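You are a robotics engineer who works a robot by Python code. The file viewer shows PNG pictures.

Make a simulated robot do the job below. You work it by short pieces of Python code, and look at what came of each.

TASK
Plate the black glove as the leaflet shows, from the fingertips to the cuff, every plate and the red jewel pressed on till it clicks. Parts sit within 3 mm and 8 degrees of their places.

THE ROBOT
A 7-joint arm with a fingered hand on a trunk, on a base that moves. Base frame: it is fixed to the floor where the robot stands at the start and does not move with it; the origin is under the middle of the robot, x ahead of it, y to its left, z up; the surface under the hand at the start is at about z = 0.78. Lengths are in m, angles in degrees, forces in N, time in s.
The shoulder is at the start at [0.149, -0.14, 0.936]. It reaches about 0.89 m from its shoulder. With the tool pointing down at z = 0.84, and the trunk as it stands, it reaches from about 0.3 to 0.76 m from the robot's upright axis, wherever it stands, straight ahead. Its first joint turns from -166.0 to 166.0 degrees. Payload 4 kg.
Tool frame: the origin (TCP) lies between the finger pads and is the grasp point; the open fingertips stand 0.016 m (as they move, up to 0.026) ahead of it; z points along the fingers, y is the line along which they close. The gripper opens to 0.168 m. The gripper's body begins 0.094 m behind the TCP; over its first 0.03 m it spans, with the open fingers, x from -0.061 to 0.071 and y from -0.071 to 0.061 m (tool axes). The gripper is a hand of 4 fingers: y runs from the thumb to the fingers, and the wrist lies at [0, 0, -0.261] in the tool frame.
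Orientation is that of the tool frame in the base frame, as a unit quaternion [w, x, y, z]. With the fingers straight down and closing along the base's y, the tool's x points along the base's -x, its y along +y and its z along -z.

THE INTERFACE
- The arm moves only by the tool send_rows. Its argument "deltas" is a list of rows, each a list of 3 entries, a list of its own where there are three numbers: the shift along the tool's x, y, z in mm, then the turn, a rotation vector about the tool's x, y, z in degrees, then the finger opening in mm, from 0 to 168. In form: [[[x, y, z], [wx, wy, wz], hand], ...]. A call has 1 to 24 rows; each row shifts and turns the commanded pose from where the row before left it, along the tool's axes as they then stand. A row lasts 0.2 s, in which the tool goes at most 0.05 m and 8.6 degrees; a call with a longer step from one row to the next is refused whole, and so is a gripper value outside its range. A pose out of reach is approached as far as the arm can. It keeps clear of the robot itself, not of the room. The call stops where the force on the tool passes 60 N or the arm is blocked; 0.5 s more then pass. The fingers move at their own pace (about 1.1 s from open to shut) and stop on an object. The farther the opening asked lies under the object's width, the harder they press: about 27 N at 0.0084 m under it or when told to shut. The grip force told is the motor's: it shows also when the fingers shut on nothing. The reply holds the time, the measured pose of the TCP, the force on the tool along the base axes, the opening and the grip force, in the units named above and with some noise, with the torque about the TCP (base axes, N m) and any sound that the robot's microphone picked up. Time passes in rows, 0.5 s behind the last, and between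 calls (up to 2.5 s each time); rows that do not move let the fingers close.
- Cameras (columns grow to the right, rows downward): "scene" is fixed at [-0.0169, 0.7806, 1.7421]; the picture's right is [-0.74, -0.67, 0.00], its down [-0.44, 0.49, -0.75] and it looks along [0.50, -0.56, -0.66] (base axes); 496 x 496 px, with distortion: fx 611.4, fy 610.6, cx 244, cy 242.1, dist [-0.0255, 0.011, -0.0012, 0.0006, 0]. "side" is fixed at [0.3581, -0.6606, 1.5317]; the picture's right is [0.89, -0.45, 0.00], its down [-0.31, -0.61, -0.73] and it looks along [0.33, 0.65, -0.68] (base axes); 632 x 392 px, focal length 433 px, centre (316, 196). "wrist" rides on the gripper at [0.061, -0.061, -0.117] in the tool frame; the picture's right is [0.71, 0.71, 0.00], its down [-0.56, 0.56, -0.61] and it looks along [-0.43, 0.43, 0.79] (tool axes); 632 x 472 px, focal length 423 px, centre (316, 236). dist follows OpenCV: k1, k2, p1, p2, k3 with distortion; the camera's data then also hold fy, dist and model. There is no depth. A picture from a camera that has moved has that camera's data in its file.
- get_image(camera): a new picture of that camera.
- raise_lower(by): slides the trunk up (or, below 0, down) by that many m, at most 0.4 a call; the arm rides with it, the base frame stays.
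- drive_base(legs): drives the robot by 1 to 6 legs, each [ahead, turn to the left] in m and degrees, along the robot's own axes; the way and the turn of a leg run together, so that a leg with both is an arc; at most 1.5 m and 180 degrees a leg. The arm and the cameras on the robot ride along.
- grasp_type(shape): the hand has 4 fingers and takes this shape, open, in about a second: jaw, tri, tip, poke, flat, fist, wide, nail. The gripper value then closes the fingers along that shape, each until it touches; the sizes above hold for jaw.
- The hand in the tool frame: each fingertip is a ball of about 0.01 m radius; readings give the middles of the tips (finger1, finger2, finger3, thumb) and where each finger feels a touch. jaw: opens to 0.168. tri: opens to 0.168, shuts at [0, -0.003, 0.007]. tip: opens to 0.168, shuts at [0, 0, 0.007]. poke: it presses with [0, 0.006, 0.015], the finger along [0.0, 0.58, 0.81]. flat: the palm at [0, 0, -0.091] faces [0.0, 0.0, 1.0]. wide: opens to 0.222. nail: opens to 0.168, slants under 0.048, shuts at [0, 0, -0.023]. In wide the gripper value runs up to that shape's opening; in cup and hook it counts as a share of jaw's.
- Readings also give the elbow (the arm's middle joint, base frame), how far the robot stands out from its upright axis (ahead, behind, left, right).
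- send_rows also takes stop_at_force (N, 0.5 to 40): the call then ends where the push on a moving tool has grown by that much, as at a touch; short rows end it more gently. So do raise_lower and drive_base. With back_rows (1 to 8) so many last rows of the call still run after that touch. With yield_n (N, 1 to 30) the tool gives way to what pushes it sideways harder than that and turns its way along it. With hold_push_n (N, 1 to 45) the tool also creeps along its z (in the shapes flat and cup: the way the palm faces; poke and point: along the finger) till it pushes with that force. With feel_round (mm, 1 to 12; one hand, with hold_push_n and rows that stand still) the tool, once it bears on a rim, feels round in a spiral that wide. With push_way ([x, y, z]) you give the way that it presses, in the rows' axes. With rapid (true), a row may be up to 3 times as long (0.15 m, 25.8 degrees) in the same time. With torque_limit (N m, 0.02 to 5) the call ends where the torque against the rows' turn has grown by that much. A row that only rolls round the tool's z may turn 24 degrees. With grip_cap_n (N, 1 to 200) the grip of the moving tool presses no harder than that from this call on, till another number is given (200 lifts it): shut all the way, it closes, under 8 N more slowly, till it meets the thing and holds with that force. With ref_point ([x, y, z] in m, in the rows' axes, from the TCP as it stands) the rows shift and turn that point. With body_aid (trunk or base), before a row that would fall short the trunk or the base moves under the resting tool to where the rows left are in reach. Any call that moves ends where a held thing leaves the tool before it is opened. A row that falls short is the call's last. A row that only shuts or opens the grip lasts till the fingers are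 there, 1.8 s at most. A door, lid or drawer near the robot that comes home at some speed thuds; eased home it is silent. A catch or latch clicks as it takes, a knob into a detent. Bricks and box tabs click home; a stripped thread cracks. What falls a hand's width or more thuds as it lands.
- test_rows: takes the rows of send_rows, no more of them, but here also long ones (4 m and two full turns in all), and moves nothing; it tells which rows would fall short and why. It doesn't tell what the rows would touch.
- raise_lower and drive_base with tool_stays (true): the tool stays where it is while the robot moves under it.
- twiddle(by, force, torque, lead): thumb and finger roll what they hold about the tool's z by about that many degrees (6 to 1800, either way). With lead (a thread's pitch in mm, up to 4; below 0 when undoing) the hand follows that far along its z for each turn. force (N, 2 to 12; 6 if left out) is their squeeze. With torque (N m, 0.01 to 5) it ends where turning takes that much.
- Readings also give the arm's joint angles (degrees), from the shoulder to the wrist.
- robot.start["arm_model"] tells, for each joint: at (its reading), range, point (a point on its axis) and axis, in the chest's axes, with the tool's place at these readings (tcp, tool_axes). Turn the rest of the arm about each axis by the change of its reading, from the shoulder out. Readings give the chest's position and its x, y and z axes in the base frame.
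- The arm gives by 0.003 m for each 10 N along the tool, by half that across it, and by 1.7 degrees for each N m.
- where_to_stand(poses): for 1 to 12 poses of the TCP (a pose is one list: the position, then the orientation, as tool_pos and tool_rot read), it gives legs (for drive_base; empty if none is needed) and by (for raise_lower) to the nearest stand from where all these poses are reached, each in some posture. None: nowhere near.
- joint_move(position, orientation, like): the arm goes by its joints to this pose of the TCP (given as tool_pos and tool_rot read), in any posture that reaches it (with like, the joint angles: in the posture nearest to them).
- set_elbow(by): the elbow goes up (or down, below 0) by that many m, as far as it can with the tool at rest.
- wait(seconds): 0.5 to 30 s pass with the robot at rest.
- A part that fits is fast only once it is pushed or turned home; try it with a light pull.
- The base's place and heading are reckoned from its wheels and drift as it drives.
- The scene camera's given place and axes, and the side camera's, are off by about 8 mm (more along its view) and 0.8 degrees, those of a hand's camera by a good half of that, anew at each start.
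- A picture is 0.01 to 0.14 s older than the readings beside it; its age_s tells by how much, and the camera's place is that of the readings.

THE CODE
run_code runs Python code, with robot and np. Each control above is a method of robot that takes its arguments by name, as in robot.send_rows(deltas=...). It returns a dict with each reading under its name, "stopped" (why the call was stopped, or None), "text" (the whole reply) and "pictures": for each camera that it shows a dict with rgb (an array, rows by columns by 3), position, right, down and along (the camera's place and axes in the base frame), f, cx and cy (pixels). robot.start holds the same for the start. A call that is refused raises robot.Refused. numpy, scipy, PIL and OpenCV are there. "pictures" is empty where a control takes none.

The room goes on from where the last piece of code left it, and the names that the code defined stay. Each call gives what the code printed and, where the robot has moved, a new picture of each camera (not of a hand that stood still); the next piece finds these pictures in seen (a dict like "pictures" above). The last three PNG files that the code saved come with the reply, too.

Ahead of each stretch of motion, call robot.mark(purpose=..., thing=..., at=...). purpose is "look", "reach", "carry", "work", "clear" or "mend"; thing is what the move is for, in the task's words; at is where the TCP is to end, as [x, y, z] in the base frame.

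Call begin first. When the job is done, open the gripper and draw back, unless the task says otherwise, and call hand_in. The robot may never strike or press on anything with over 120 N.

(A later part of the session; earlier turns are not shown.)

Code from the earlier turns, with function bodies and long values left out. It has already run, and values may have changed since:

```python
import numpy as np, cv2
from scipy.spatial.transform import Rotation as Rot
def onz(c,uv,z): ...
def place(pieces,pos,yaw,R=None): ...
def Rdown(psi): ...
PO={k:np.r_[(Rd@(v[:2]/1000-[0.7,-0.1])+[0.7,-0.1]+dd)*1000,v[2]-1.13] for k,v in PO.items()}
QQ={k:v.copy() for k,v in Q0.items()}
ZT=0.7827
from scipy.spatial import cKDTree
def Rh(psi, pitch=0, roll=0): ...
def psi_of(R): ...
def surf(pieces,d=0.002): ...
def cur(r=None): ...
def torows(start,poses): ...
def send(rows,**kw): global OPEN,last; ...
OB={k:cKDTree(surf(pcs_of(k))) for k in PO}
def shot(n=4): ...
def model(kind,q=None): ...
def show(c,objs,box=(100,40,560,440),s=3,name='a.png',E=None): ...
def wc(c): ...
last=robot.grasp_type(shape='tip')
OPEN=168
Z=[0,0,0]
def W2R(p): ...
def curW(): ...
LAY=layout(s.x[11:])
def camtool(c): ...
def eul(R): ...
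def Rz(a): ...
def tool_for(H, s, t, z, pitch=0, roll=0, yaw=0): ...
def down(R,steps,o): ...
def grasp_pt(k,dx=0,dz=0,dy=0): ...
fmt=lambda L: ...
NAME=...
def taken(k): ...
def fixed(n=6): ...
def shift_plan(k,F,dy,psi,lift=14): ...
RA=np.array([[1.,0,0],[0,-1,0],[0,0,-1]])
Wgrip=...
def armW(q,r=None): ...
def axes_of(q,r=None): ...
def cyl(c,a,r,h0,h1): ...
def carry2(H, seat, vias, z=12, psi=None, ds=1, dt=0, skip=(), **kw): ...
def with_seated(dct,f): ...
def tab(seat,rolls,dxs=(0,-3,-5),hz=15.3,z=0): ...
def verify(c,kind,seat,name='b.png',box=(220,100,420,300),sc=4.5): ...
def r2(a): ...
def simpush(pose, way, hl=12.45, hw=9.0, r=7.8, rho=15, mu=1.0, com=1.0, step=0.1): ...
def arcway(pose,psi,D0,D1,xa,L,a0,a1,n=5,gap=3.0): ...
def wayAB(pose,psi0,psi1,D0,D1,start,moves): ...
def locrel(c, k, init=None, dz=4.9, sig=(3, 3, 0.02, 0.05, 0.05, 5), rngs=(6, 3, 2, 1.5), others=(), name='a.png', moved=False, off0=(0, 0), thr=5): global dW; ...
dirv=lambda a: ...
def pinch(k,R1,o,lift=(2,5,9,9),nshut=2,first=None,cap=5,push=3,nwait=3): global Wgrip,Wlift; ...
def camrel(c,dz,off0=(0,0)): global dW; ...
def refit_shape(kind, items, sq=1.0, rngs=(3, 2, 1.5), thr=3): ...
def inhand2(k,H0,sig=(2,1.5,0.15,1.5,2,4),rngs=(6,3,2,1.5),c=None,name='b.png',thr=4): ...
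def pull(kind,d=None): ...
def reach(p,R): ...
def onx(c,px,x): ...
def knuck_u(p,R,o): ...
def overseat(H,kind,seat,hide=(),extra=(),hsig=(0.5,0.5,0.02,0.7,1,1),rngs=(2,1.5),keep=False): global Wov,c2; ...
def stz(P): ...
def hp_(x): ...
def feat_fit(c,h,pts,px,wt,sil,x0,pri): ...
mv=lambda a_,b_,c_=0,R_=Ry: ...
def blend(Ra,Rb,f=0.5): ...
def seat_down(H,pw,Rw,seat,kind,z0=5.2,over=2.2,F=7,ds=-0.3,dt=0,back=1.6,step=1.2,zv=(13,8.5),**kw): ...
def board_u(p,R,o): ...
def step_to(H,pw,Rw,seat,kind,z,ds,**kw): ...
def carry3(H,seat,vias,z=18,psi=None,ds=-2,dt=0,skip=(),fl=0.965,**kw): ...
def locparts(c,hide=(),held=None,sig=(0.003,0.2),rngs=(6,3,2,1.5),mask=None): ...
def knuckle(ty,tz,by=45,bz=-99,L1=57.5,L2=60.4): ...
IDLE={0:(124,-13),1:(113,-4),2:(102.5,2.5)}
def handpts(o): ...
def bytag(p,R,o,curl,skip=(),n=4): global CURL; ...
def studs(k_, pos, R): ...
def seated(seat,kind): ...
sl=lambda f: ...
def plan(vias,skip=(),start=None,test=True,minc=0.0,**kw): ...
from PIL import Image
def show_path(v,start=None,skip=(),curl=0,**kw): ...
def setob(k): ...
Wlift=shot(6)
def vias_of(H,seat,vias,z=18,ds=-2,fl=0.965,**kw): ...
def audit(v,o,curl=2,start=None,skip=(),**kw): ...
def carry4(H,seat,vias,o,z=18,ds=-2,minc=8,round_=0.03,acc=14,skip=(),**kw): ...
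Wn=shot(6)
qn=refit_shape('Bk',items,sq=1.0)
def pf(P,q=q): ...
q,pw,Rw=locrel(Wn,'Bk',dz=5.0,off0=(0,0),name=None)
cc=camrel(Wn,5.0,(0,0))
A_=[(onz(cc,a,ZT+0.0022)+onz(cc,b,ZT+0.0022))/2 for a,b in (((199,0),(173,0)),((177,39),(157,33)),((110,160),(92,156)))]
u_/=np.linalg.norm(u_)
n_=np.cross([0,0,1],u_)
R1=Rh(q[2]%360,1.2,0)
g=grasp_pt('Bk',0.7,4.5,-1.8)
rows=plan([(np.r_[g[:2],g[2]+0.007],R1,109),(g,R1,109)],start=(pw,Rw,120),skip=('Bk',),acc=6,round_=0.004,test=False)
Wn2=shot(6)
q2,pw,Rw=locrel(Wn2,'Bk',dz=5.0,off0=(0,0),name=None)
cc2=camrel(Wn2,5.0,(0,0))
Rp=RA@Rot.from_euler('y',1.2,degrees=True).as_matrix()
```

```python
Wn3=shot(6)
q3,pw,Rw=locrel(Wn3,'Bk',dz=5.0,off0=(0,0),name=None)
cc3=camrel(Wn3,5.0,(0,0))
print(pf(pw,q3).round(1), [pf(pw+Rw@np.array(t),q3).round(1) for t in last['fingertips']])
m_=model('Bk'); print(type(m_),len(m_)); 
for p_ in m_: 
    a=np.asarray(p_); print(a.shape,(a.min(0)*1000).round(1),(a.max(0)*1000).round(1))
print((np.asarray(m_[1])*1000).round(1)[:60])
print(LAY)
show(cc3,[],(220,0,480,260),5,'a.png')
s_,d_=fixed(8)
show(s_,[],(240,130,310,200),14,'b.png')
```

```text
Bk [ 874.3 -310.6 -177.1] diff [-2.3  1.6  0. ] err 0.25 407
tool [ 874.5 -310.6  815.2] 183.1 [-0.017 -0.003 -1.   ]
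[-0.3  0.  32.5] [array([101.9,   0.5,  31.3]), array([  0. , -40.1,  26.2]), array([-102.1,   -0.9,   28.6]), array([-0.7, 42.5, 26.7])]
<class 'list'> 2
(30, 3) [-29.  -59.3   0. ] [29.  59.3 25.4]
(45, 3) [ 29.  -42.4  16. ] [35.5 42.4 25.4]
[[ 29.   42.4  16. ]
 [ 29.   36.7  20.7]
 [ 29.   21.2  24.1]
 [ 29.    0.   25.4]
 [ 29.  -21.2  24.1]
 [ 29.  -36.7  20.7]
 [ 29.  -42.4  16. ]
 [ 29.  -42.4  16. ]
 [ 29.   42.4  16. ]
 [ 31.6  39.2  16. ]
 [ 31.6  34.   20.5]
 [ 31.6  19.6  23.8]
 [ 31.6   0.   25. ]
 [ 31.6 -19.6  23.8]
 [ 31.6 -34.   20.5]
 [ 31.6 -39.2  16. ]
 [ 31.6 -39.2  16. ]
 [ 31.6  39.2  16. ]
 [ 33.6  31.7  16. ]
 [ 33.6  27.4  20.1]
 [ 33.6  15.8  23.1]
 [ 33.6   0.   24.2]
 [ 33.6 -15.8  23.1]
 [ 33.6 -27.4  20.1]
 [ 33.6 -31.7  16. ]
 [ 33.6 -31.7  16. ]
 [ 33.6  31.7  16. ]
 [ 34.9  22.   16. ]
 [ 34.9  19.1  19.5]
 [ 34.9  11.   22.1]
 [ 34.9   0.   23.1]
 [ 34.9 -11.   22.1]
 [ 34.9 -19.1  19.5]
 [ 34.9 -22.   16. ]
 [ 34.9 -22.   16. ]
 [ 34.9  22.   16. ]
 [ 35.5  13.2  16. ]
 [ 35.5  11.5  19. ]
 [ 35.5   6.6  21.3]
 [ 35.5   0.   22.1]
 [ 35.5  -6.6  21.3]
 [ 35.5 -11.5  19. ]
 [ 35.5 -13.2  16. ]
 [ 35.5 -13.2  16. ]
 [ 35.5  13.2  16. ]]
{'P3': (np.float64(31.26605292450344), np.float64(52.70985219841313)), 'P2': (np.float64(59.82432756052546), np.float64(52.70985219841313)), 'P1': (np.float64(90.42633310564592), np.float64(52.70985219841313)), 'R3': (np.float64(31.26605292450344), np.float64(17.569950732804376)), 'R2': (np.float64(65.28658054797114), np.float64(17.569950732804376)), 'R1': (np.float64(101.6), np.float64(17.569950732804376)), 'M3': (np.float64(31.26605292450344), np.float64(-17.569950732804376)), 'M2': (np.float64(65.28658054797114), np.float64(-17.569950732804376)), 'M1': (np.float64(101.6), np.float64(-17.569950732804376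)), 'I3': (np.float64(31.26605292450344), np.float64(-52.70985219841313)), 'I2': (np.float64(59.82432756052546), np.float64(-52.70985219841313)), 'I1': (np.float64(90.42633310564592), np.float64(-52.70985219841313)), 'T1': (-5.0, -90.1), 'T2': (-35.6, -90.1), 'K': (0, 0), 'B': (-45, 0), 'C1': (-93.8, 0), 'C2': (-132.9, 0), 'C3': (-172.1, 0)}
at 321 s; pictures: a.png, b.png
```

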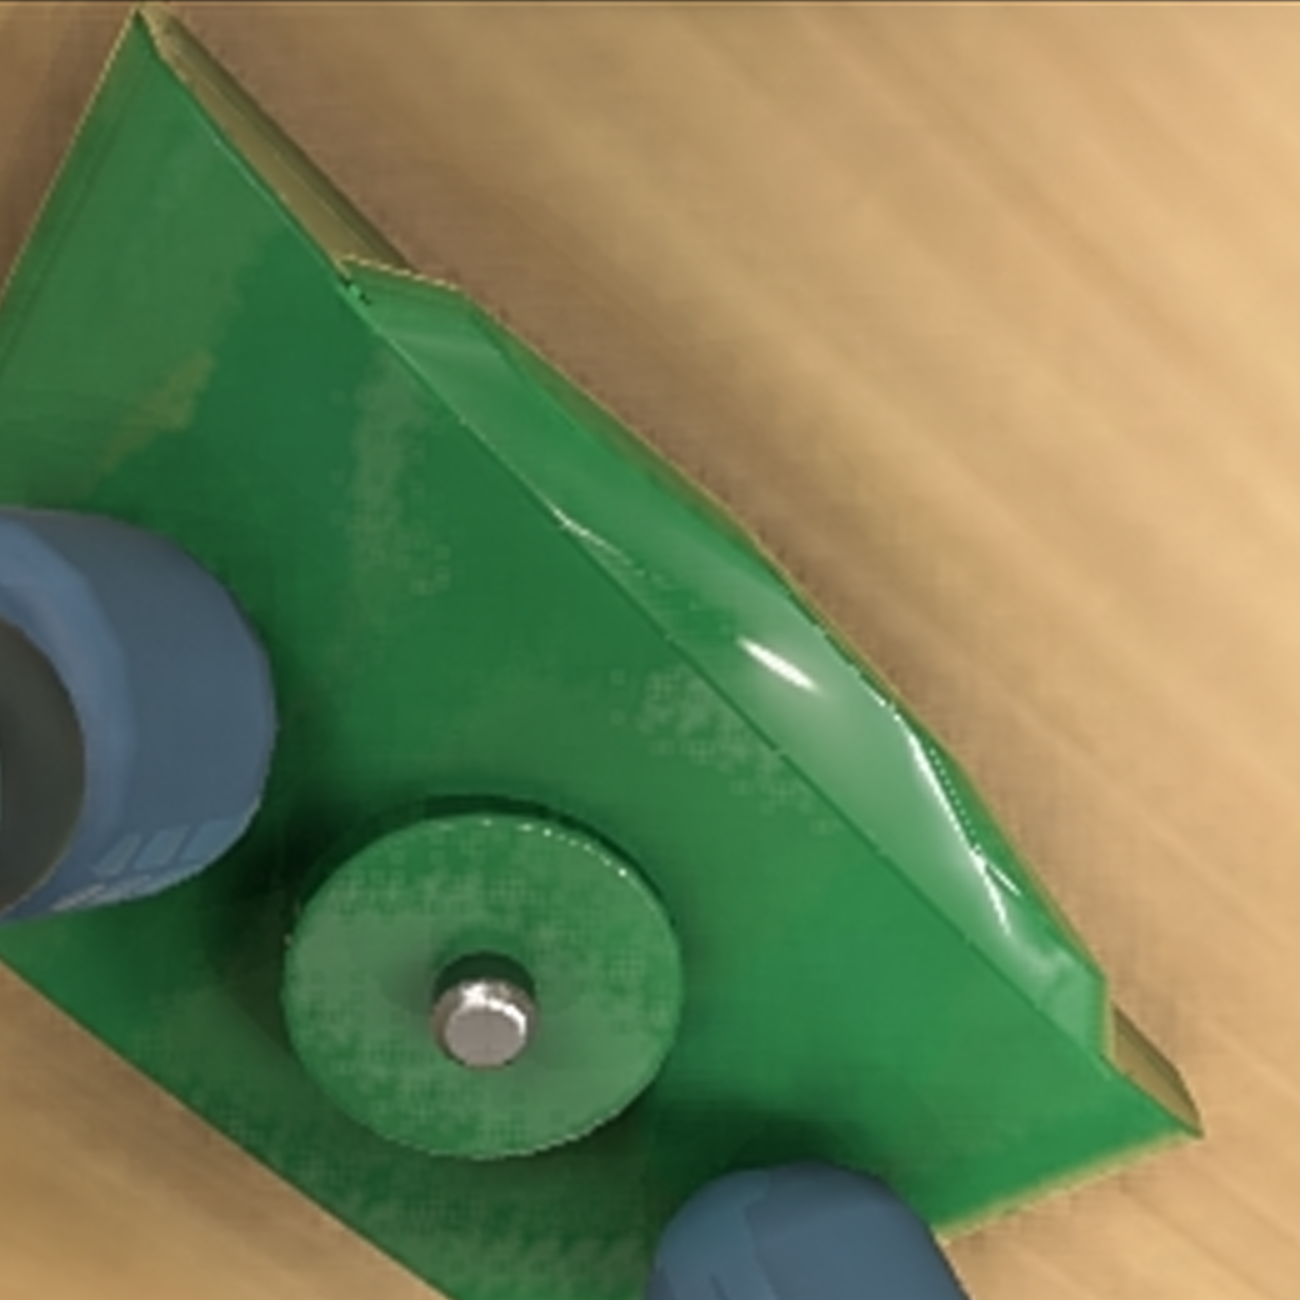

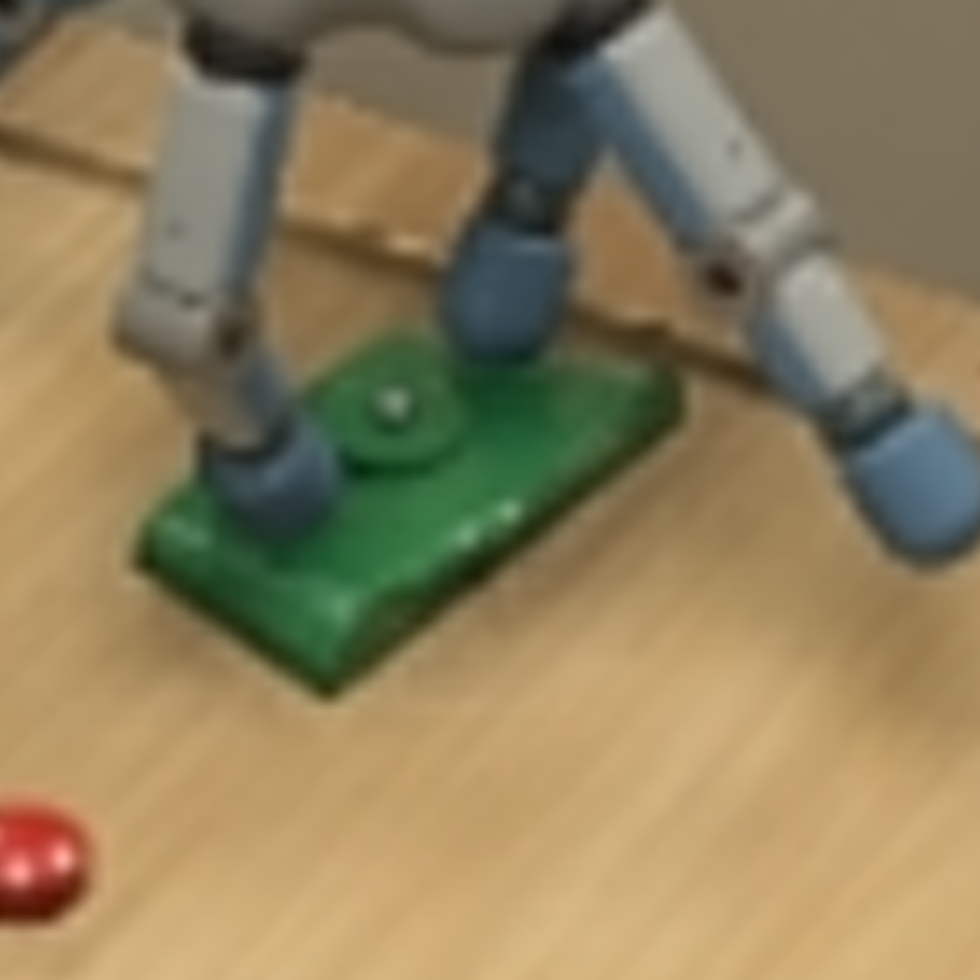

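```python
PO['Bk']=q3; setob('Bk')
def Hfb(xf,zf,xr,zr):
    rho=np.arctan2(zf-zr,xf-xr); c,s=np.cos(rho),np.sin(rho)
    Rt=np.array([[0,-1,0],[-c,0,-s],[s,0,-c]]).T   # tool axes in the part frame
    tcp=(np.array([(xf+xr)/2,0,(zf+zr)/2])-6.7*Rt[:,2])/1000
    return (-Rt.T@tcp,Rt.T),np.degrees(rho),tcp,Rt
def rearpose(H,seat,half,zr,al,ds=0,roll=0):
    # plate nose-up by al, its rear bottom edge zr over the glove and ds from its place
    a=np.radians(al); return tool_for(H,LAY[seat][0]-half+ds+half*np.cos(a),LAY[seat][1],zr+half*np.sin(a),pitch=-al,roll=roll)
Hb,rho,tcp,Rt=Hfb(44.7,17.5,-38.2,12.5); print(rho,tcp)
for al in (5,6,7,8):
    for zr in (0,1,2):
        p1,R1=rearpose(Hb,'B',29,zr,al)
        print(al,zr,round(psi_of(R1)%360,1),fmt(bytag(p1,R1,63,2,n=4)),fmt(bytag(p1,R1,69,2,n=2)))
```

```text
3.4515352929655174 [0.0028 0.     0.0217]
5 0 191.9 [(-1.9, 'onK', 'tip-'), (1.6, 'ribs', 'tip+'), (2.0, 'onT2', 'idle+'), (3.4, 'glove', 'tip+')] [(-2.4, 'onK', 'tip-'), (-0.4, 'ribs', 'tip+')]
5 1 191.9 [(-1.0, 'onK', 'tip-'), (2.4, 'ribs', 'tip+'), (2.9, 'onT2', 'idle+'), (4.4, 'glove', 'tip+')] [(-1.5, 'onK', 'tip-'), (0.4, 'ribs', 'tip+')]
5 2 191.9 [(-0.0, 'onK', 'tip-'), (3.2, 'ribs', 'tip+'), (3.7, 'onT2', 'idle+'), (5.4, 'glove', 'tip+')] [(-0.6, 'onK', 'tip-'), (1.3, 'ribs', 'tip+')]
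6 0 191.9 [(-0.6, 'onK', 'tip-'), (1.3, 'ribs', 'tip+'), (2.5, 'onT2', 'idle+'), (3.2, 'glove', 'tip+')] [(-1.0, 'onK', 'tip-'), (-0.7, 'ribs', 'tip+')]
6 1 191.9 [(0.3, 'onK', 'tip-'), (2.1, 'ribs', 'tip+'), (3.4, 'onT2', 'idle+'), (4.2, 'glove', 'tip+')] [(-0.1, 'onK', 'tip-'), (0.1, 'ribs', 'tip+')]
6 2 191.9 [(1.3, 'onK', 'tip-'), (2.9, 'ribs', 'tip+'), (4.3, 'onT2', 'idle+'), (5.2, 'glove', 'tip+')] [(0.8, 'onK', 'tip-'), (1.0, 'ribs', 'tip+')]
7 0 191.9 [(0.7, 'onK', 'tip-'), (1.0, 'ribs', 'tip+'), (3.0, 'glove', 'tip+'), (3.1, 'onT2', 'idle+')] [(-1.0, 'ribs', 'tip+'), (0.3, 'onK', 'tip-')]
7 1 191.9 [(1.7, 'onK', 'tip-'), (1.8, 'ribs', 'tip+'), (4.0, 'glove', 'tip+'), (4.0, 'onT2', 'idle+')] [(-0.2, 'ribs', 'tip+'), (1.3, 'onK', 'tip-')]
7 2 191.9 [(2.6, 'onK', 'tip-'), (2.7, 'ribs', 'tip+'), (4.8, 'onT2', 'idle+'), (5.0, 'glove', 'tip+')] [(0.7, 'ribs', 'tip+'), (2.2, 'onK', 'tip-')]
8 0 191.9 [(0.8, 'ribs', 'tip+'), (2.0, 'onK', 'tip-'), (2.8, 'glove', 'tip+'), (3.6, 'onT2', 'idle+')] [(-1.3, 'ribs', 'tip+'), (1.7, 'onK', 'tip-')]
8 1 191.9 [(1.6, 'ribs', 'tip+'), (3.0, 'onK', 'tip-'), (3.8, 'glove', 'tip+'), (4.5, 'onT2', 'idle+')] [(-0.5, 'ribs', 'tip+'), (2.6, 'onK', 'tip-')]
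8 2 191.9 [(2.4, 'ribs', 'tip+'), (3.9, 'onK', 'tip-'), (4.8, 'glove', 'tip+'), (5.4, 'onT2', 'idle+')] [(0.4, 'ribs', 'tip+'), (3.6, 'onK', 'tip-')]
at 321 s; pictures: none, as the robot has not moved
```

```python
Rpart=Rz(q3[2]); Ppart=np.r_[q3[:2]/1000,ZT]
R1=Rpart@Rt; g=Ppart+Rpart@tcp; print(g,psi_of(R1)%360,R1[:,2])
v=[(pw+[0,0,0.012],Rh(178,1),76),(np.r_[g[:2],0.831],Rh(140,0,-1.5),80),(np.r_[g[:2],0.826],Rh(100,0,-3),80),(g+[0,0,0.012],R1,80),(g+[0,0,0.001],R1,80)]
poses,m=audit(v,0,curl=0,start=(pw,Rw,68),acc=8,round_=0.005,wmax=8.5)
```

```text
[ 0.8714 -0.3107  0.8044] 92.88606093476191 [-0.0601 -0.003  -0.9982]
[ 875. -311.  818.] 182.0 [(5.4, 'Bk', 'tip-'), (26.6, 'rimr', 'tip-'), (36.3, 'tray', 'idle-')]
[ 875. -311.  825.] 179.2 [(11.7, 'Bk', 'tip-'), (30.2, 'rimr', 'tip-'), (42.8, 'tray', 'idle-')]
[ 874. -311.  828.] 174.7 [(14.1, 'Bk', 'tip-'), (32.6, 'rimr', 'tip-'), (46.0, 'tray', 'idle-')]
[ 874. -311.  828.] 168.6 [(13.7, 'Bk', 'tip-'), (34.1, 'rimr', 'tip-'), (46.8, 'tray', 'idle-')]
[ 873. -311.  829.] 160.8 [(13.1, 'Bk', 'tip-'), (36.4, 'rimr', 'tip-'), (48.0, 'tray', 'idle-')]
[ 872. -311.  830.] 152.6 [(12.3, 'Bk', 'tip-'), (39.5, 'rimr', 'tip-'), (49.3, 'tray', 'idle-')]
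[ 872. -311.  831.] 144.4 [(12.9, 'Bk', 'tip-'), (43.3, 'rimr', 'tip-'), (50.7, 'tray', 'idle-')]
[ 871. -311.  831.] 136.1 [(13.9, 'Bk', 'tip-'), (47.3, 'rimr', 'tip-'), (50.9, 'tray', 'idle-')]
[ 871. -311.  829.] 127.9 [(14.0, 'Bk', 'tip-'), (49.7, 'tray', 'idle-'), (51.4, 'rimr', 'tip-')]
[ 871. -311.  828.] 119.6 [(14.5, 'Bk', 'tip-'), (48.7, 'tray', 'idle-'), (54.2, 'Jw', 'idle+')]
[ 871. -311.  827.] 111.4 [(14.9, 'Bk', 'tip-'), (43.7, 'Jw', 'idle+'), (47.7, 'tray', 'idle-')]
[ 871. -311.  826.] 103.9 [(15.2, 'Bk', 'tip-'), (38.1, 'Jw', 'idle+'), (46.9, 'tray', 'idle-')]
[ 871. -311.  824.] 98.2 [(13.6, 'Bk', 'tip-'), (33.9, 'Jw', 'idle+'), (44.0, 'tray', 'idle-')]
[ 871. -311.  818.] 94.0 [(10.6, 'Bk', 'tip-'), (28.8, 'Jw', 'idle+'), (38.3, 'tray', 'idle-')]
[ 871. -311.  809.] 92.9 [(8.0, 'Bk', 'tip-'), (20.5, 'Jw', 'idle+'), (29.5, 'tray', 'idle-')]
[ 871. -311.  805.] 92.9 [(7.9, 'Bk', 'tip-'), (16.8, 'Jw', 'idle+'), (25.6, 'tray', 'idle-')]
at 321 s; pictures: none, as the robot has not moved
```

```python
v=[(pw+[0,0,0.009],Rh(174,1),76),(np.r_[g[:2],0.827],Rh(140,0,-1.5),80),(np.r_[g[:2],0.821],Rh(102,0,-3),80),(g+[0,0,0.008],R1,80),(g+[0,0,0.001],R1,80)]
rows=plan(v,start=(pw,Rw,68),acc=8,round_=0.004,wmax=8.5,minc=3)
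robot.mark(purpose='mend',thing=NAME['Bk'],at=W2R(g).tolist())
send(rows); print(last['fingertips'])
Wn4=shot(6)
q4,pw,Rw=locrel(Wn4,'Bk',dz=5.0,off0=(0,0),name=None)
cc4=camrel(Wn4,5.0,(0,0))
show(cc4,[place(model('Bk'),np.r_[q4[:2]/1000,ZT],0,Rz(q4[2]))],(60,0,560,420),2.6,'a.png')
for i in (1,3): print(pf(pw+Rw@np.array(last['fingertips'][i]),q4).round(1))
```

```text
16 rows, clearance (np.float64(3.8), 'Bk', 'tip', 0)
every row is in reach
t 324.7 pos [ 873.6 -310.8  809.7] psi 93.0 z [-0.055 -0.003 -0.998] F [0.0, -0.1, 0.3] w 78.4 gf 0.0 q [37.8, -33.6, 39.4, 83.1, -0.4, 60.7, 2.5] stop None {"joints allow a turn about the tool's z of": [180.0, -180.0], 'stops so far': '1, the hardest at 71 N'}
[[0.1238, 0.0002, -0.0127], [0.0005, 0.0489, 0.0073], [-0.1236, 0.0003, -0.0129], [0.0005, -0.049, 0.0078]]
Bk [ 874.3 -310.1 -177.2] diff [ 0.   0.5 -0.1] err 0.19 550
tool [ 871.6 -310.2  804.9] 93.1 [-0.056 -0.002 -0.998]
[-45.7  -0.7  12.1]
[52.1 -0.3 17.1]
at 325 s; pictures: scene, wrist, side, a.png
```

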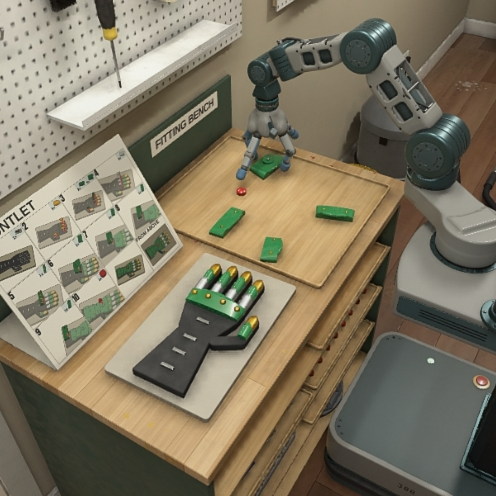

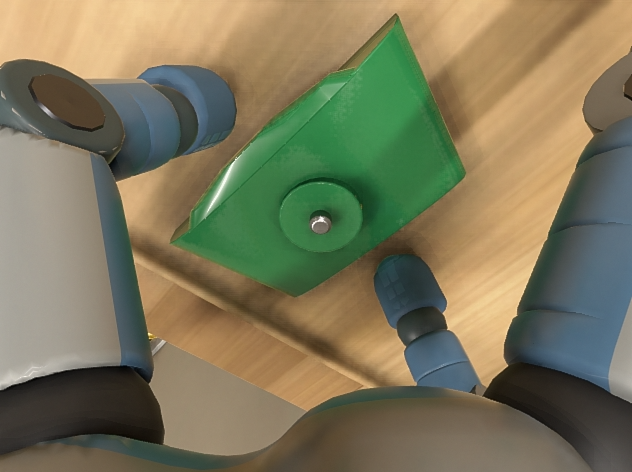

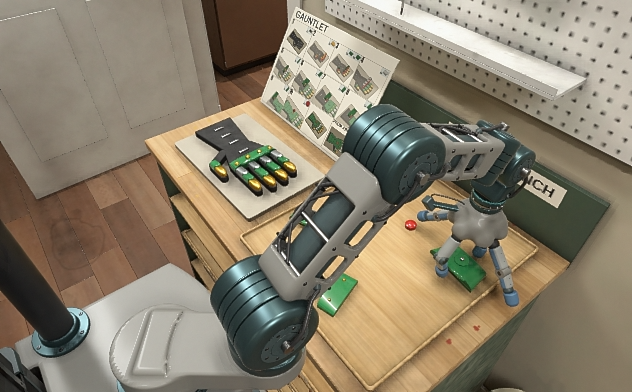

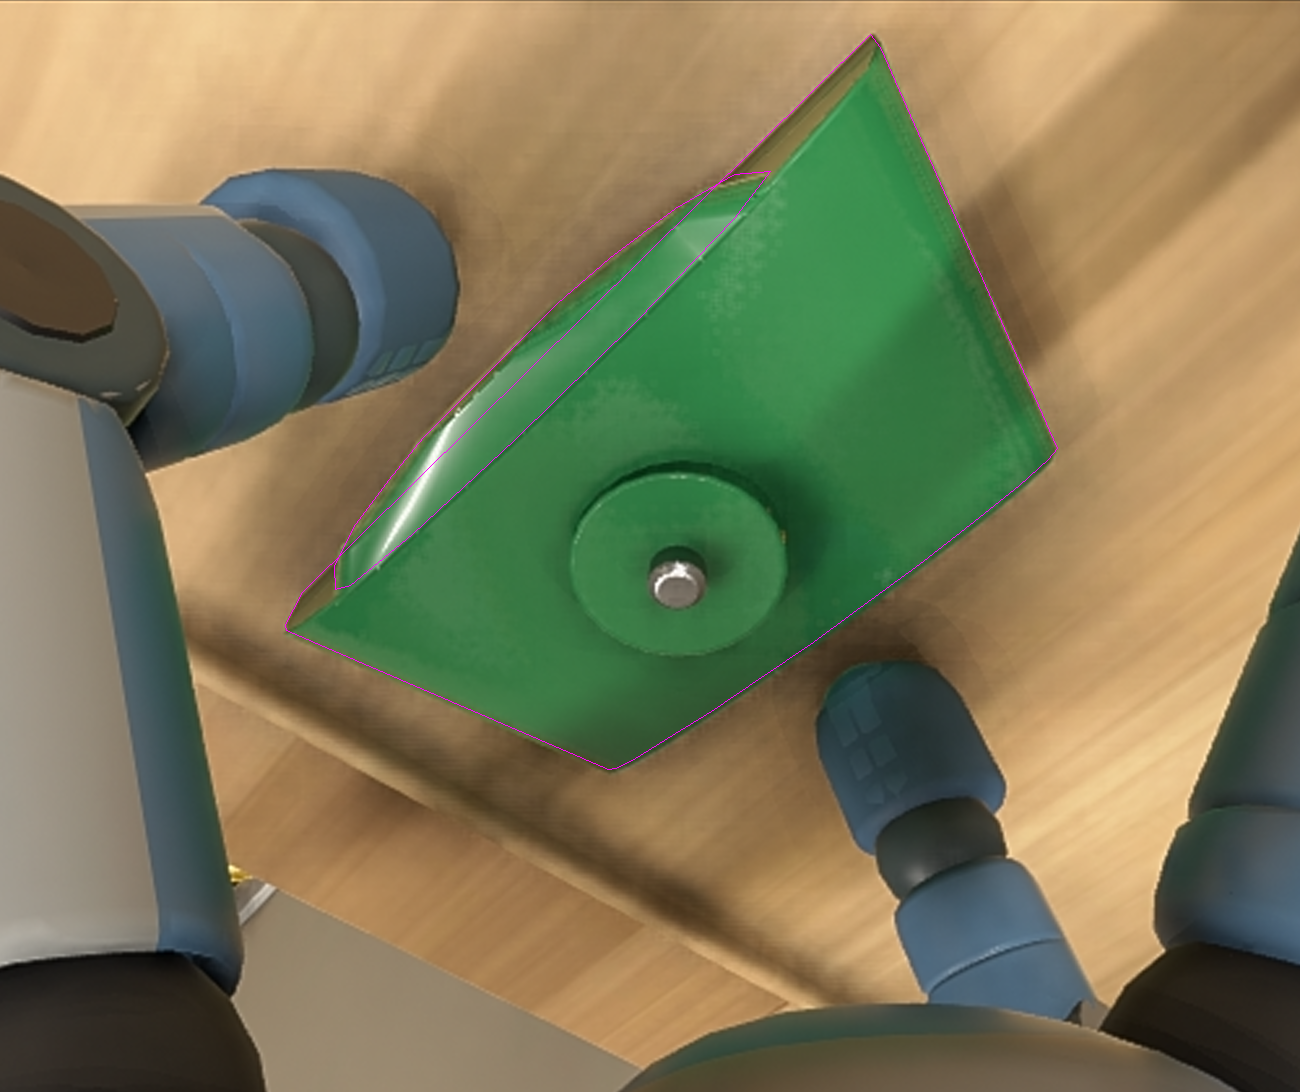

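```python
items=[]
for pic in (Wn,Wn2,Wgrip,Wn3,Wn4):
    c_=camrel(pic,5.0,(0,0)); qq,pw_,Rw_=locrel(pic,'Bk',init=[875.5,-311,-177.1],dz=5.0,name=None); items.append((c_,np.r_[qq[:2]/1000,ZT],Rz(qq[2]),[2,2,0.5,0.15,0.15,1]))
qn=refit_shape('Bk',items,sq=1.5); print(QQ['Bk'])
def tri(obs):
    A=np.zeros((3,3)); b=np.zeros(3)
    for (c_,P0,R0_,_),uv in obs:
        p=onz(c_,uv,ZT); p2=onz(c_,uv,ZT+0.02); p=R0_.T@(p-P0); p2=R0_.T@(p2-P0); d=(p2-p)/np.linalg.norm(p2-p); M=np.eye(3)-np.outer(d,d); A+=M; b+=M@p
    return (np.linalg.solve(A,b)*1000).round(1)
u3=lambda x,y:(220+x/5-0.4,y/5-0.4); u4=lambda x,y:(60+x/2.6-0.3,y/2.6-0.3)
print('pin',tri([(items[3],u3(486,1027)),(items[4],u4(677,588))]))
print('tongue root +t',tri([(items[3],u3(340,260)),(items[4],u4(339,590))]))
print('tongue root -t',tri([(items[3],u3(1112,1060)),(items[4],u4(772,174))]))
print('front corner top +t',tri([(items[3],u3(140,20)),(items[4],u4(286,630))]))
```

```text
Bk [ 877.  -310.8 -177.2] diff [ 1.5  0.2 -0.1] err 0.21 515
tool [ 876.7 -313.2  814.8] 183.0 [-0.019  0.    -1.   ]
Bk [ 876.6 -312.2 -177.1] diff [ 1.1 -1.2 -0. ] err 0.19 509
tool [ 876.6 -310.4  803. ] 183.1 [-0.018 -0.002 -1.   ]
Bk [ 877.  -310.1 -177.2] diff [ 1.5  0.9 -0.1] err 0.22 458
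tool [ 876.5 -310.1  797.9] 183.1 [-0.017  0.001 -1.   ]
Bk [ 874.3 -310.6 -177.1] diff [-1.2  0.4 -0. ] err 0.24 405
tool [ 874.5 -310.6  815.2] 183.1 [-0.017 -0.003 -1.   ]
Bk [ 874.3 -310.1 -177.2] diff [-1.2  0.9 -0.1] err 0.19 550
tool [ 871.6 -310.2  804.9] 93.1 [-0.056 -0.002 -0.998]
shape [ 57.86  92.17 119.71   7.11   6.8   12.58  24.24   6.54  84.38  16.02   2.2 ]
poses [[ 0.03  0.51 -0.41  0.11  0.12  0.  ]
 [ 0.04  0.45 -0.14  0.16  0.17  0.03]
 [ 0.09  0.53  0.25  0.25  0.09  0.04]
 [ 0.06  0.46  0.45 -0.18 -0.11 -0.04]
 [ 0.04 -0.42  0.06  0.12 -0.19  0.01]]
[0.16, 0.12, 0.11, 0.19, 0.18]
[ 58.0498  91.2961 118.5676   7.1875   9.093   11.7143  25.3627   6.4935  84.8513  15.9636   1.7822]
pin [ 0.4 -0.2 27.6]
tongue root +t [28.8 41.6 16.7]
tongue root -t [ 28.9 -42.6  17.6]
front corner top +t [28.9 58.7 10.6]
at 325 s; pictures: none, as the robot has not moved
```

```python
QQ['Bk']=qn; PO['Bk']=q4
robot.mark(purpose='mend',thing=NAME['Bk'],at=(cur()[0]-[0,0,0.0017]).tolist())
send(down(R1,[1.7],76)+[[Z,Z,54]]*3,grip_cap_n=8); print(last['fingertips'])
Wgrip=shot(3)
Hb0=inhand2('Bk',Hb,sig=(2,2,1,3,3,2),rngs=(6,3,2,1.5),name=None,c=Wgrip)
if not last['stopped'] and last['touch'][1] is not None and last['touch'][3] is not None:
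    robot.mark(purpose='carry',thing=NAME['Bk'],at=(cur()[0]+[0,0,0.025]).tolist())
    send(down(R1,[-2,-5,-9,-9],54)); print(last['fingertips']); Wlift=shot(6)
    H=inhand2('Bk',Hb0,sig=(2,2,1,3,3,2),rngs=(6,3,2,1.5),name=None,c=Wlift)
    show(camtool(Wlift),[place(model('Bk'),H[0],0,H[1])],(60,0,560,420),2.6,'a.png')
    print('planned',(Hb[0]*1000).round(2),eul(Hb[1].T@H[1]))
```

```text
t 326.2 pos [ 873.1 -311.5  808.3] psi 93.0 z [-0.055 -0.003 -0.998] F [-0.9, -0.4, 0.7] w 63.6 gf 8.1 q [37.8, -33.6, 39.6, 83.2, -0.4, 60.4, 2.5] stop None {'mean force': [-0.47, -0.11, -0.06], 'touch': [None, [0.0, 0.032, 0.0074], None, [-0.0007, -0.0332, 0.0044]], "joints allow a turn about the tool's z of": [180.0, -180.0], 'stops so far': '1, the hardest at 71 N'}
[[0.1055, 0.0008, 0.0006], [-0.0001, 0.039, 0.0059], [-0.1051, -0.0001, 0.0024], [0.0002, -0.0399, 0.0061]]
in hand [-0.28  4.25 20.2 ] [-90.26   3.38   0.07] [89.74  3.38  0.07] err 0.16 501
t 327.6 pos [ 873.3 -310.8  833. ] psi 93.0 z [-0.055 -0.003 -0.998] F [-0.1, -0.4, -2.1] w 62.7 gf 7.9 q [37.3, -32.9, 37.0, 82.1, -0.4, 64.0, 2.4] stop None {'touch': [None, [-0.0004, 0.0327, 0.0088], None, [-0.0003, -0.033, 0.0069]], "joints allow a turn about the tool's z of": [180.0, -180.0], 'stops so far': '1, the hardest at 71 N'}
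[[0.0962, 0.0007, 0.0046], [-0.0001, 0.039, 0.0059], [-0.0986, 0.0005, 0.0043], [0.0002, -0.0399, 0.0061]]
in hand [-0.31  4.21 20.43] [-90.22   2.36   0.35] [89.78  2.36  0.35] err 0.21 493
planned [ 0.    4.15 21.48] [-0.22 -1.1   0.36]
at 328 s; pictures: scene, wrist, side, a.png
```

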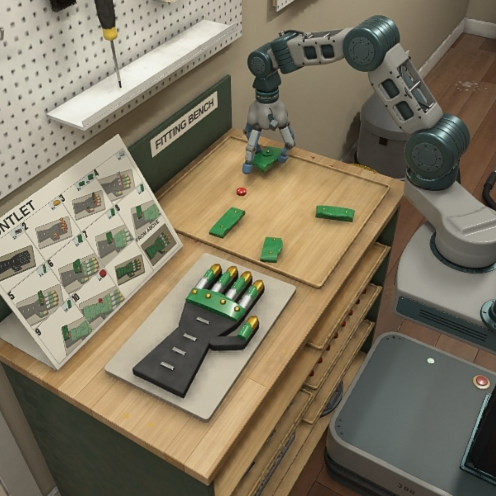

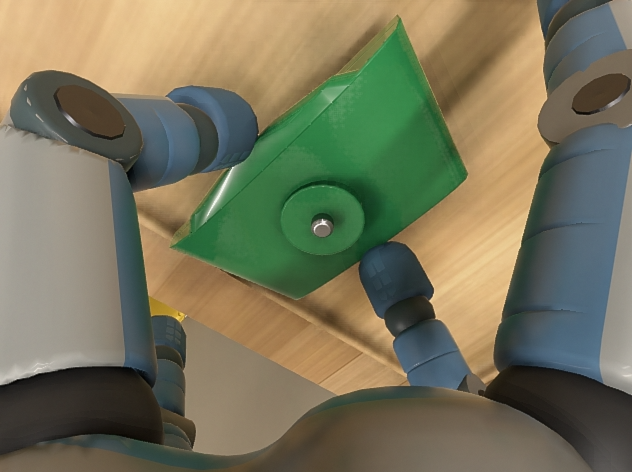

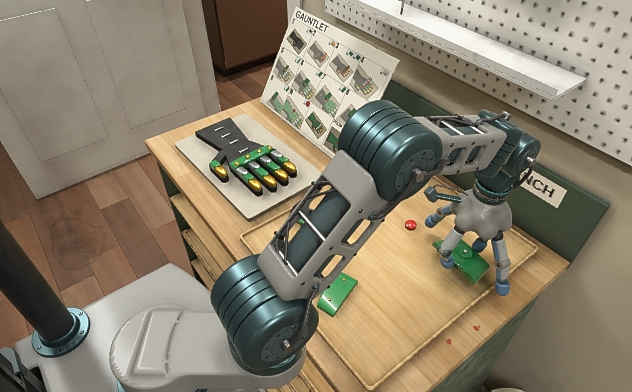

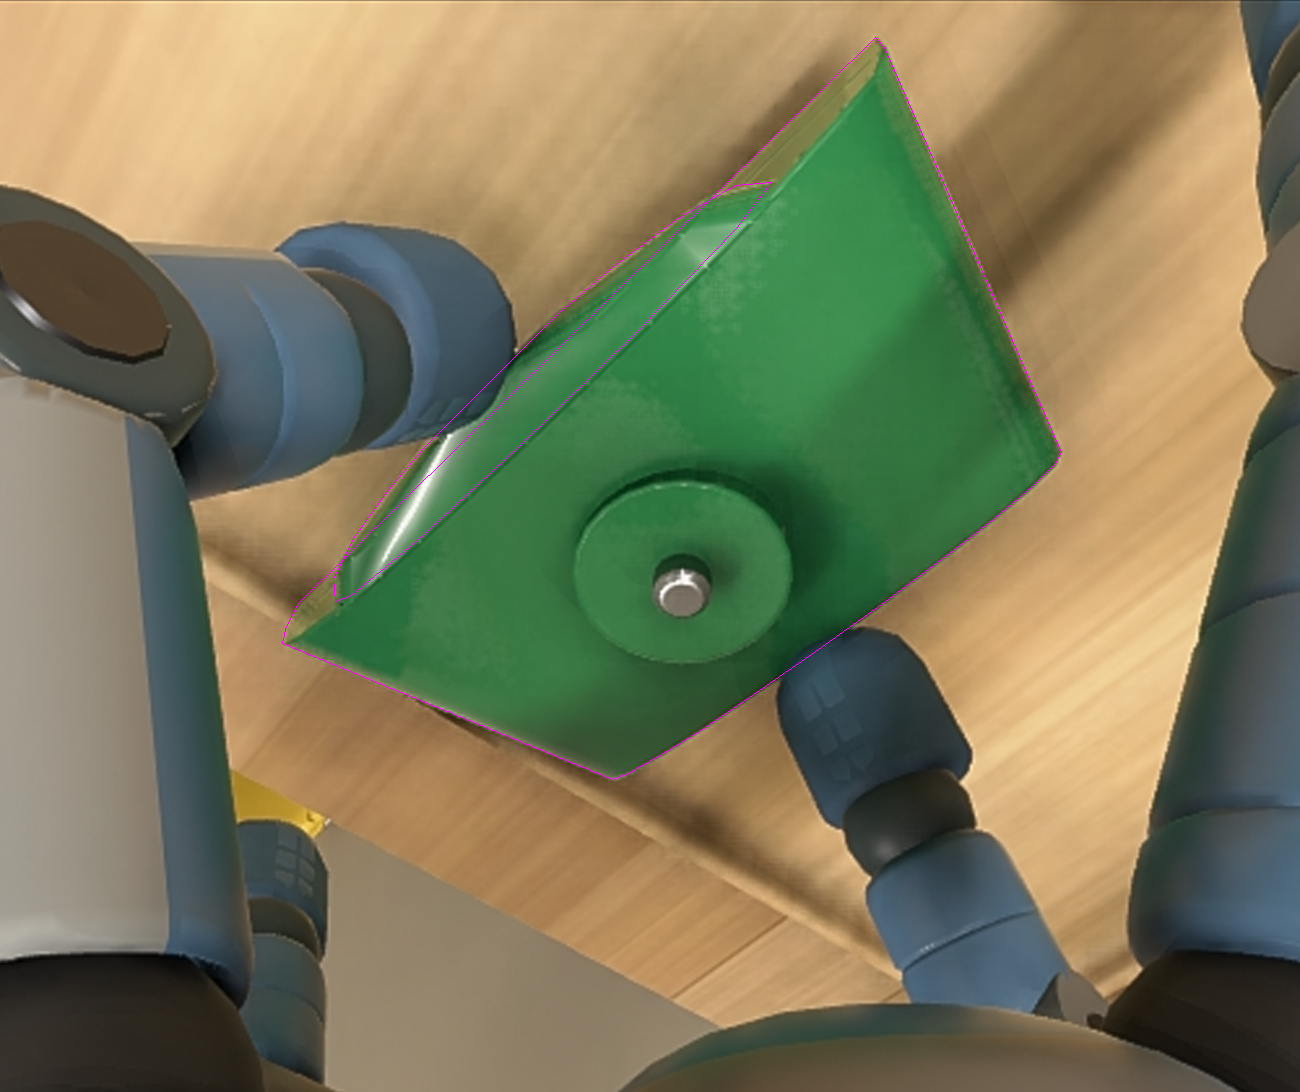

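```python
taken('Bk'); IDLE[2]=(97,4.6); ONLYCURL=True
Hreal=(H[0]+[0,0,0.0007],H[1])
for al in (7,8,9):
    for zr in (0,1,2):
        p1,R1=rearpose(Hreal,'B',29,zr,al,roll=-0.7)
        print(al,zr,round(psi_of(R1)%360,1),fmt(bytag(p1,R1,63,2,n=4)),fmt(bytag(p1,R1,69,2,n=2)))
def slerpR(R0,R1,f,b=None):
    a=psi_of(R0)%360; b=psi_of(R1)%360 if b is None else b
    return Rh(a+(b-a)*f)@Rot.from_rotvec((1-f)*Rot.from_matrix(Rdown(a).T@R0).as_rotvec()+f*Rot.from_matrix(Rdown(b).T@R1).as_rotvec()).as_matrix()
p0,R0=curW(); p1,R1=rearpose(H,'B',29,13,8,ds=-2,roll=-0.7); print(p1,OPEN)
v=[(np.array([0.85,-0.27,0.848]),slerpR(R0,R1,0.06),54),(np.array([0.72,-0.02,0.876]),slerpR(R0,R1,0.55),54),(np.r_[p1[:2]+[0.006,-0.016],0.876],slerpR(R0,R1,0.97),54),(p1,R1,54)]
poses,m=audit(v,63,curl=2,acc=12,round_=0.025,wmax=8.5)
def heldclear(poses,H,kind,skip=()):
    S_=surf(place(model(kind),H[0],0,H[1])); out=[]
    for p_,R_,_ in poses:
        P_=p_+S_[::5]@R_.T; out.append(min((round(float(T.query(P_)[0].min()*1000),1),nm) for nm,T in OB.items() if nm not in skip))
    return out
print(heldclear(poses,H,'Bk'))
```

```text
7 0 191.9 [(-0.6, 'onK', 'tip-'), (1.1, 'onT2', 'idle+'), (1.6, 'ribs', 'tip+'), (3.4, 'glove', 'tip+')] [(-1.0, 'onK', 'tip-'), (-0.5, 'ribs', 'tip+')]
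7 1 191.9 [(0.4, 'onK', 'tip-'), (2.1, 'onT2', 'idle+'), (2.4, 'ribs', 'tip+'), (4.4, 'glove', 'tip+')] [(-0.1, 'onK', 'tip-'), (0.3, 'ribs', 'tip+')]
7 2 191.9 [(1.4, 'onK', 'tip-'), (3.0, 'onT2', 'idle+'), (3.2, 'ribs', 'tip+'), (5.4, 'glove', 'tip+')] [(0.9, 'onK', 'tip-'), (1.2, 'ribs', 'tip+')]
8 0 191.9 [(0.8, 'onK', 'tip-'), (1.3, 'ribs', 'tip+'), (1.7, 'onT2', 'idle+'), (3.2, 'glove', 'tip+')] [(-0.8, 'ribs', 'tip+'), (0.4, 'onK', 'tip-')]
8 1 191.9 [(1.7, 'onK', 'tip-'), (2.1, 'ribs', 'tip+'), (2.7, 'onT2', 'idle+'), (4.2, 'glove', 'tip+')] [(0.0, 'ribs', 'tip+'), (1.3, 'onK', 'tip-')]
8 2 191.9 [(2.7, 'onK', 'tip-'), (2.9, 'ribs', 'tip+'), (3.6, 'onT2', 'idle+'), (5.2, 'glove', 'tip+')] [(0.9, 'ribs', 'tip+'), (2.3, 'onK', 'tip-')]
9 0 191.9 [(1.0, 'ribs', 'tip+'), (2.1, 'onK', 'tip-'), (2.3, 'onT2', 'idle+'), (3.0, 'glove', 'tip+')] [(-1.1, 'ribs', 'tip+'), (1.8, 'onK', 'tip-')]
9 1 191.9 [(1.8, 'ribs', 'tip+'), (3.0, 'onK', 'tip-'), (3.2, 'onT2', 'idle+'), (4.0, 'glove', 'tip+')] [(-0.3, 'ribs', 'tip+'), (2.7, 'onK', 'tip-')]
9 2 191.9 [(2.6, 'ribs', 'tip+'), (4.0, 'onK', 'tip-'), (4.2, 'onT2', 'idle+'), (5.0, 'glove', 'tip+')] [(0.6, 'ribs', 'tip+'), (3.6, 'onK', 'tip-')]
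[0.6066 0.2331 0.8502] 54
[ 869. -304.  831.] 94.0 [(31.5, 'rimr', 'idle-'), (31.7, 'Jw', 'idle+'), (34.1, 'tray', 'idle-')]
[ 860. -288.  839.] 96.3 [(32.8, 'Jw', 'idle+'), (36.5, 'rimr', 'idle-'), (42.0, 'tray', 'idle-')]
[ 846. -261.  848.] 100.6 [(43.8, 'Jw', 'idle+'), (51.0, 'tray', 'idle-'), (52.6, 'rimr', 'idle-')]
[ 828. -227.  853.] 107.3 [(49.4, 'cC', 'idle+'), (50.7, 'Jw', 'tip+'), (55.6, 'tray', 'idle+')]
[ 810. -192.  857.] 114.0 [(44.1, 'Jw', 'tip+'), (45.2, 'cC', 'idle+'), (59.4, 'tray', 'idle+')]
[ 792. -158.  861.] 120.7 [(55.3, 'cC', 'idle+'), (57.6, 'Jw', 'tip+'), (63.4, 'tray', 'idle+')]
[ 774. -123.  864.] 127.4 [(47.0, 'cC', 'tip+'), (61.5, 'Jw', 'idle-'), (64.2, 'cA', 'idle+')]
[756. -89. 868.] 134.1 [(45.8, 'cC', 'tip+'), (63.5, 'cA', 'idle+'), (64.9, 'Jw', 'idle-')]
[738. -54. 872.] 140.8 [(52.3, 'cC', 'tip+'), (67.5, 'cA', 'idle+'), (70.2, 'rim', 'idle+')]
[720. -19. 875.] 147.6 [(53.6, 'onM1', 'idle+'), (58.5, 'onR1', 'idle+'), (60.2, 'cC', 'idle-')]
[703.  16. 876.] 153.8 [(40.2, 'onM1', 'idle+'), (46.8, 'onM2', 'idle+'), (48.2, 'onI1', 'idle+')]
[687.  52. 876.] 160.1 [(32.2, 'onP1', 'tip+'), (37.8, 'onI2', 'idle+'), (38.0, 'onI1', 'idle+')]
[671.  88. 876.] 166.3 [(24.0, 'onP2', 'tip+'), (30.0, 'onP3', 'tip+'), (31.1, 'onP1', 'tip+')]
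[655. 124. 876.] 172.6 [(25.9, 'onK', 'tip+'), (27.9, 'onP3', 'tip+'), (29.9, 'onR3', 'tip+')]
[639. 159. 876.] 178.8 [(18.7, 'onK', 'tip+'), (36.8, 'onR3', 'tip+'), (38.9, 'onR2', 'tip-')]
[623. 195. 876.] 185.1 [(33.1, 'onT2', 'idle+'), (36.7, 'ribs', 'tip+'), (37.0, 'onK', 'tip-')]
[611. 221. 870.] 189.7 [(27.6, 'onK', 'tip-'), (29.3, 'onT2', 'idle+'), (34.3, 'ribs', 'tip+')]
[608. 230. 855.] 191.4 [(15.5, 'onK', 'tip-'), (17.1, 'ribs', 'tip+'), (17.8, 'onT2', 'idle+')]
[607. 233. 850.] 191.9 [(11.5, 'ribs', 'tip+'), (12.0, 'onK', 'tip-'), (13.9, 'onT2', 'idle+')]
[(32.7, 'rimr'), (50.0, 'rimr'), (42.6, 'Jw'), (37.6, 'Jw'), (42.5, 'Jw'), (39.5, 'cC'), (40.0, 'cC'), (43.4, 'cC'), (46.9, 'cC'), (51.7, 'cC'), (36.7, 'onR1'), (24.3, 'onR2'), (23.1, 'onP2'), (20.8, 'onK'), (15.1, 'onK'), (18.9, 'onK'), (16.6, 'onK'), (12.1, 'onK'), (9.5, 'onK')]
at 328 s; pictures: none, as the robot has not moved
```

```python
rows=torows((*curW(),OPEN),poses); t=robot.test_rows(deltas=rows)['text'].split('\n')[0]; print(len(rows),t,rows[0]); assert 'every row' in t
robot.mark(purpose='carry',thing=NAME['Bk'],at=W2R(p1).tolist())
send(rows); print(last['fingertips'])
H,pw,Rw=overseat(H,'Bk','B',hsig=(0.7,0.7,0.3,0.7,1,2))
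def edgesrep(H,pw,Rw,half,seat):
    for nm,x in (('rear',-half),('front',half)):
        P_=pw+Rw@(H[0]+H[1]@np.array([x/1000,0,0])); print(nm,(np.array(stz(P_))-[LAY[seat][0]+x,0,0]).round(2),end='  ')
    print()
edgesrep(H,pw,Rw,29,'B')
```

```text
19 every row is in reach [[6.792, -3.515, -3.05], [0.07, -0.046, -0.961], 54.0]
t 329.4 pos [ 807.6 -186.8  863.4] psi 115.2 z [-0.087 -0.04  -0.995] F [0.6, -0.1, 0.2] w 52.0 gf 0.0 q [30.2, -43.0, 26.6, 92.8, 0.4, 65.9, -3.2] stop stopped in row 7: the held thing left the tool; the commanded pose is now the measured one {"joints allow a turn about the tool's z of": [190.0, -170.0], 'stops so far': '1, the hardest at 71 N', 'stopped in row 7': 'the held thing left the tool; the commanded pose is now the measured one'}
[[0.1225, 0.0003, -0.011], [-0.0003, 0.0345, 0.0074], [-0.1206, 0.0001, -0.0095], [-0.0003, -0.0357, 0.0072]]
in hand moved [ 0.19  0.02  0.01 -0.04  0.33 -1.29] 0.3 [-0.33  4.02 20.43]
located: shift [0. 0. 0.] [0. 0. 0.] n 0 med nan
B s,t,z [448.81 112.06  24.6 ] yaw,pitch,roll [-78.33  -2.7    0.23]
dW [ 0.8 -1.3  5.8]
rear [[472.  140.4  23.2]]  front [[425.7  83.7  26. ]]
at 329 s; pictures: scene, wrist, side, b.png
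```

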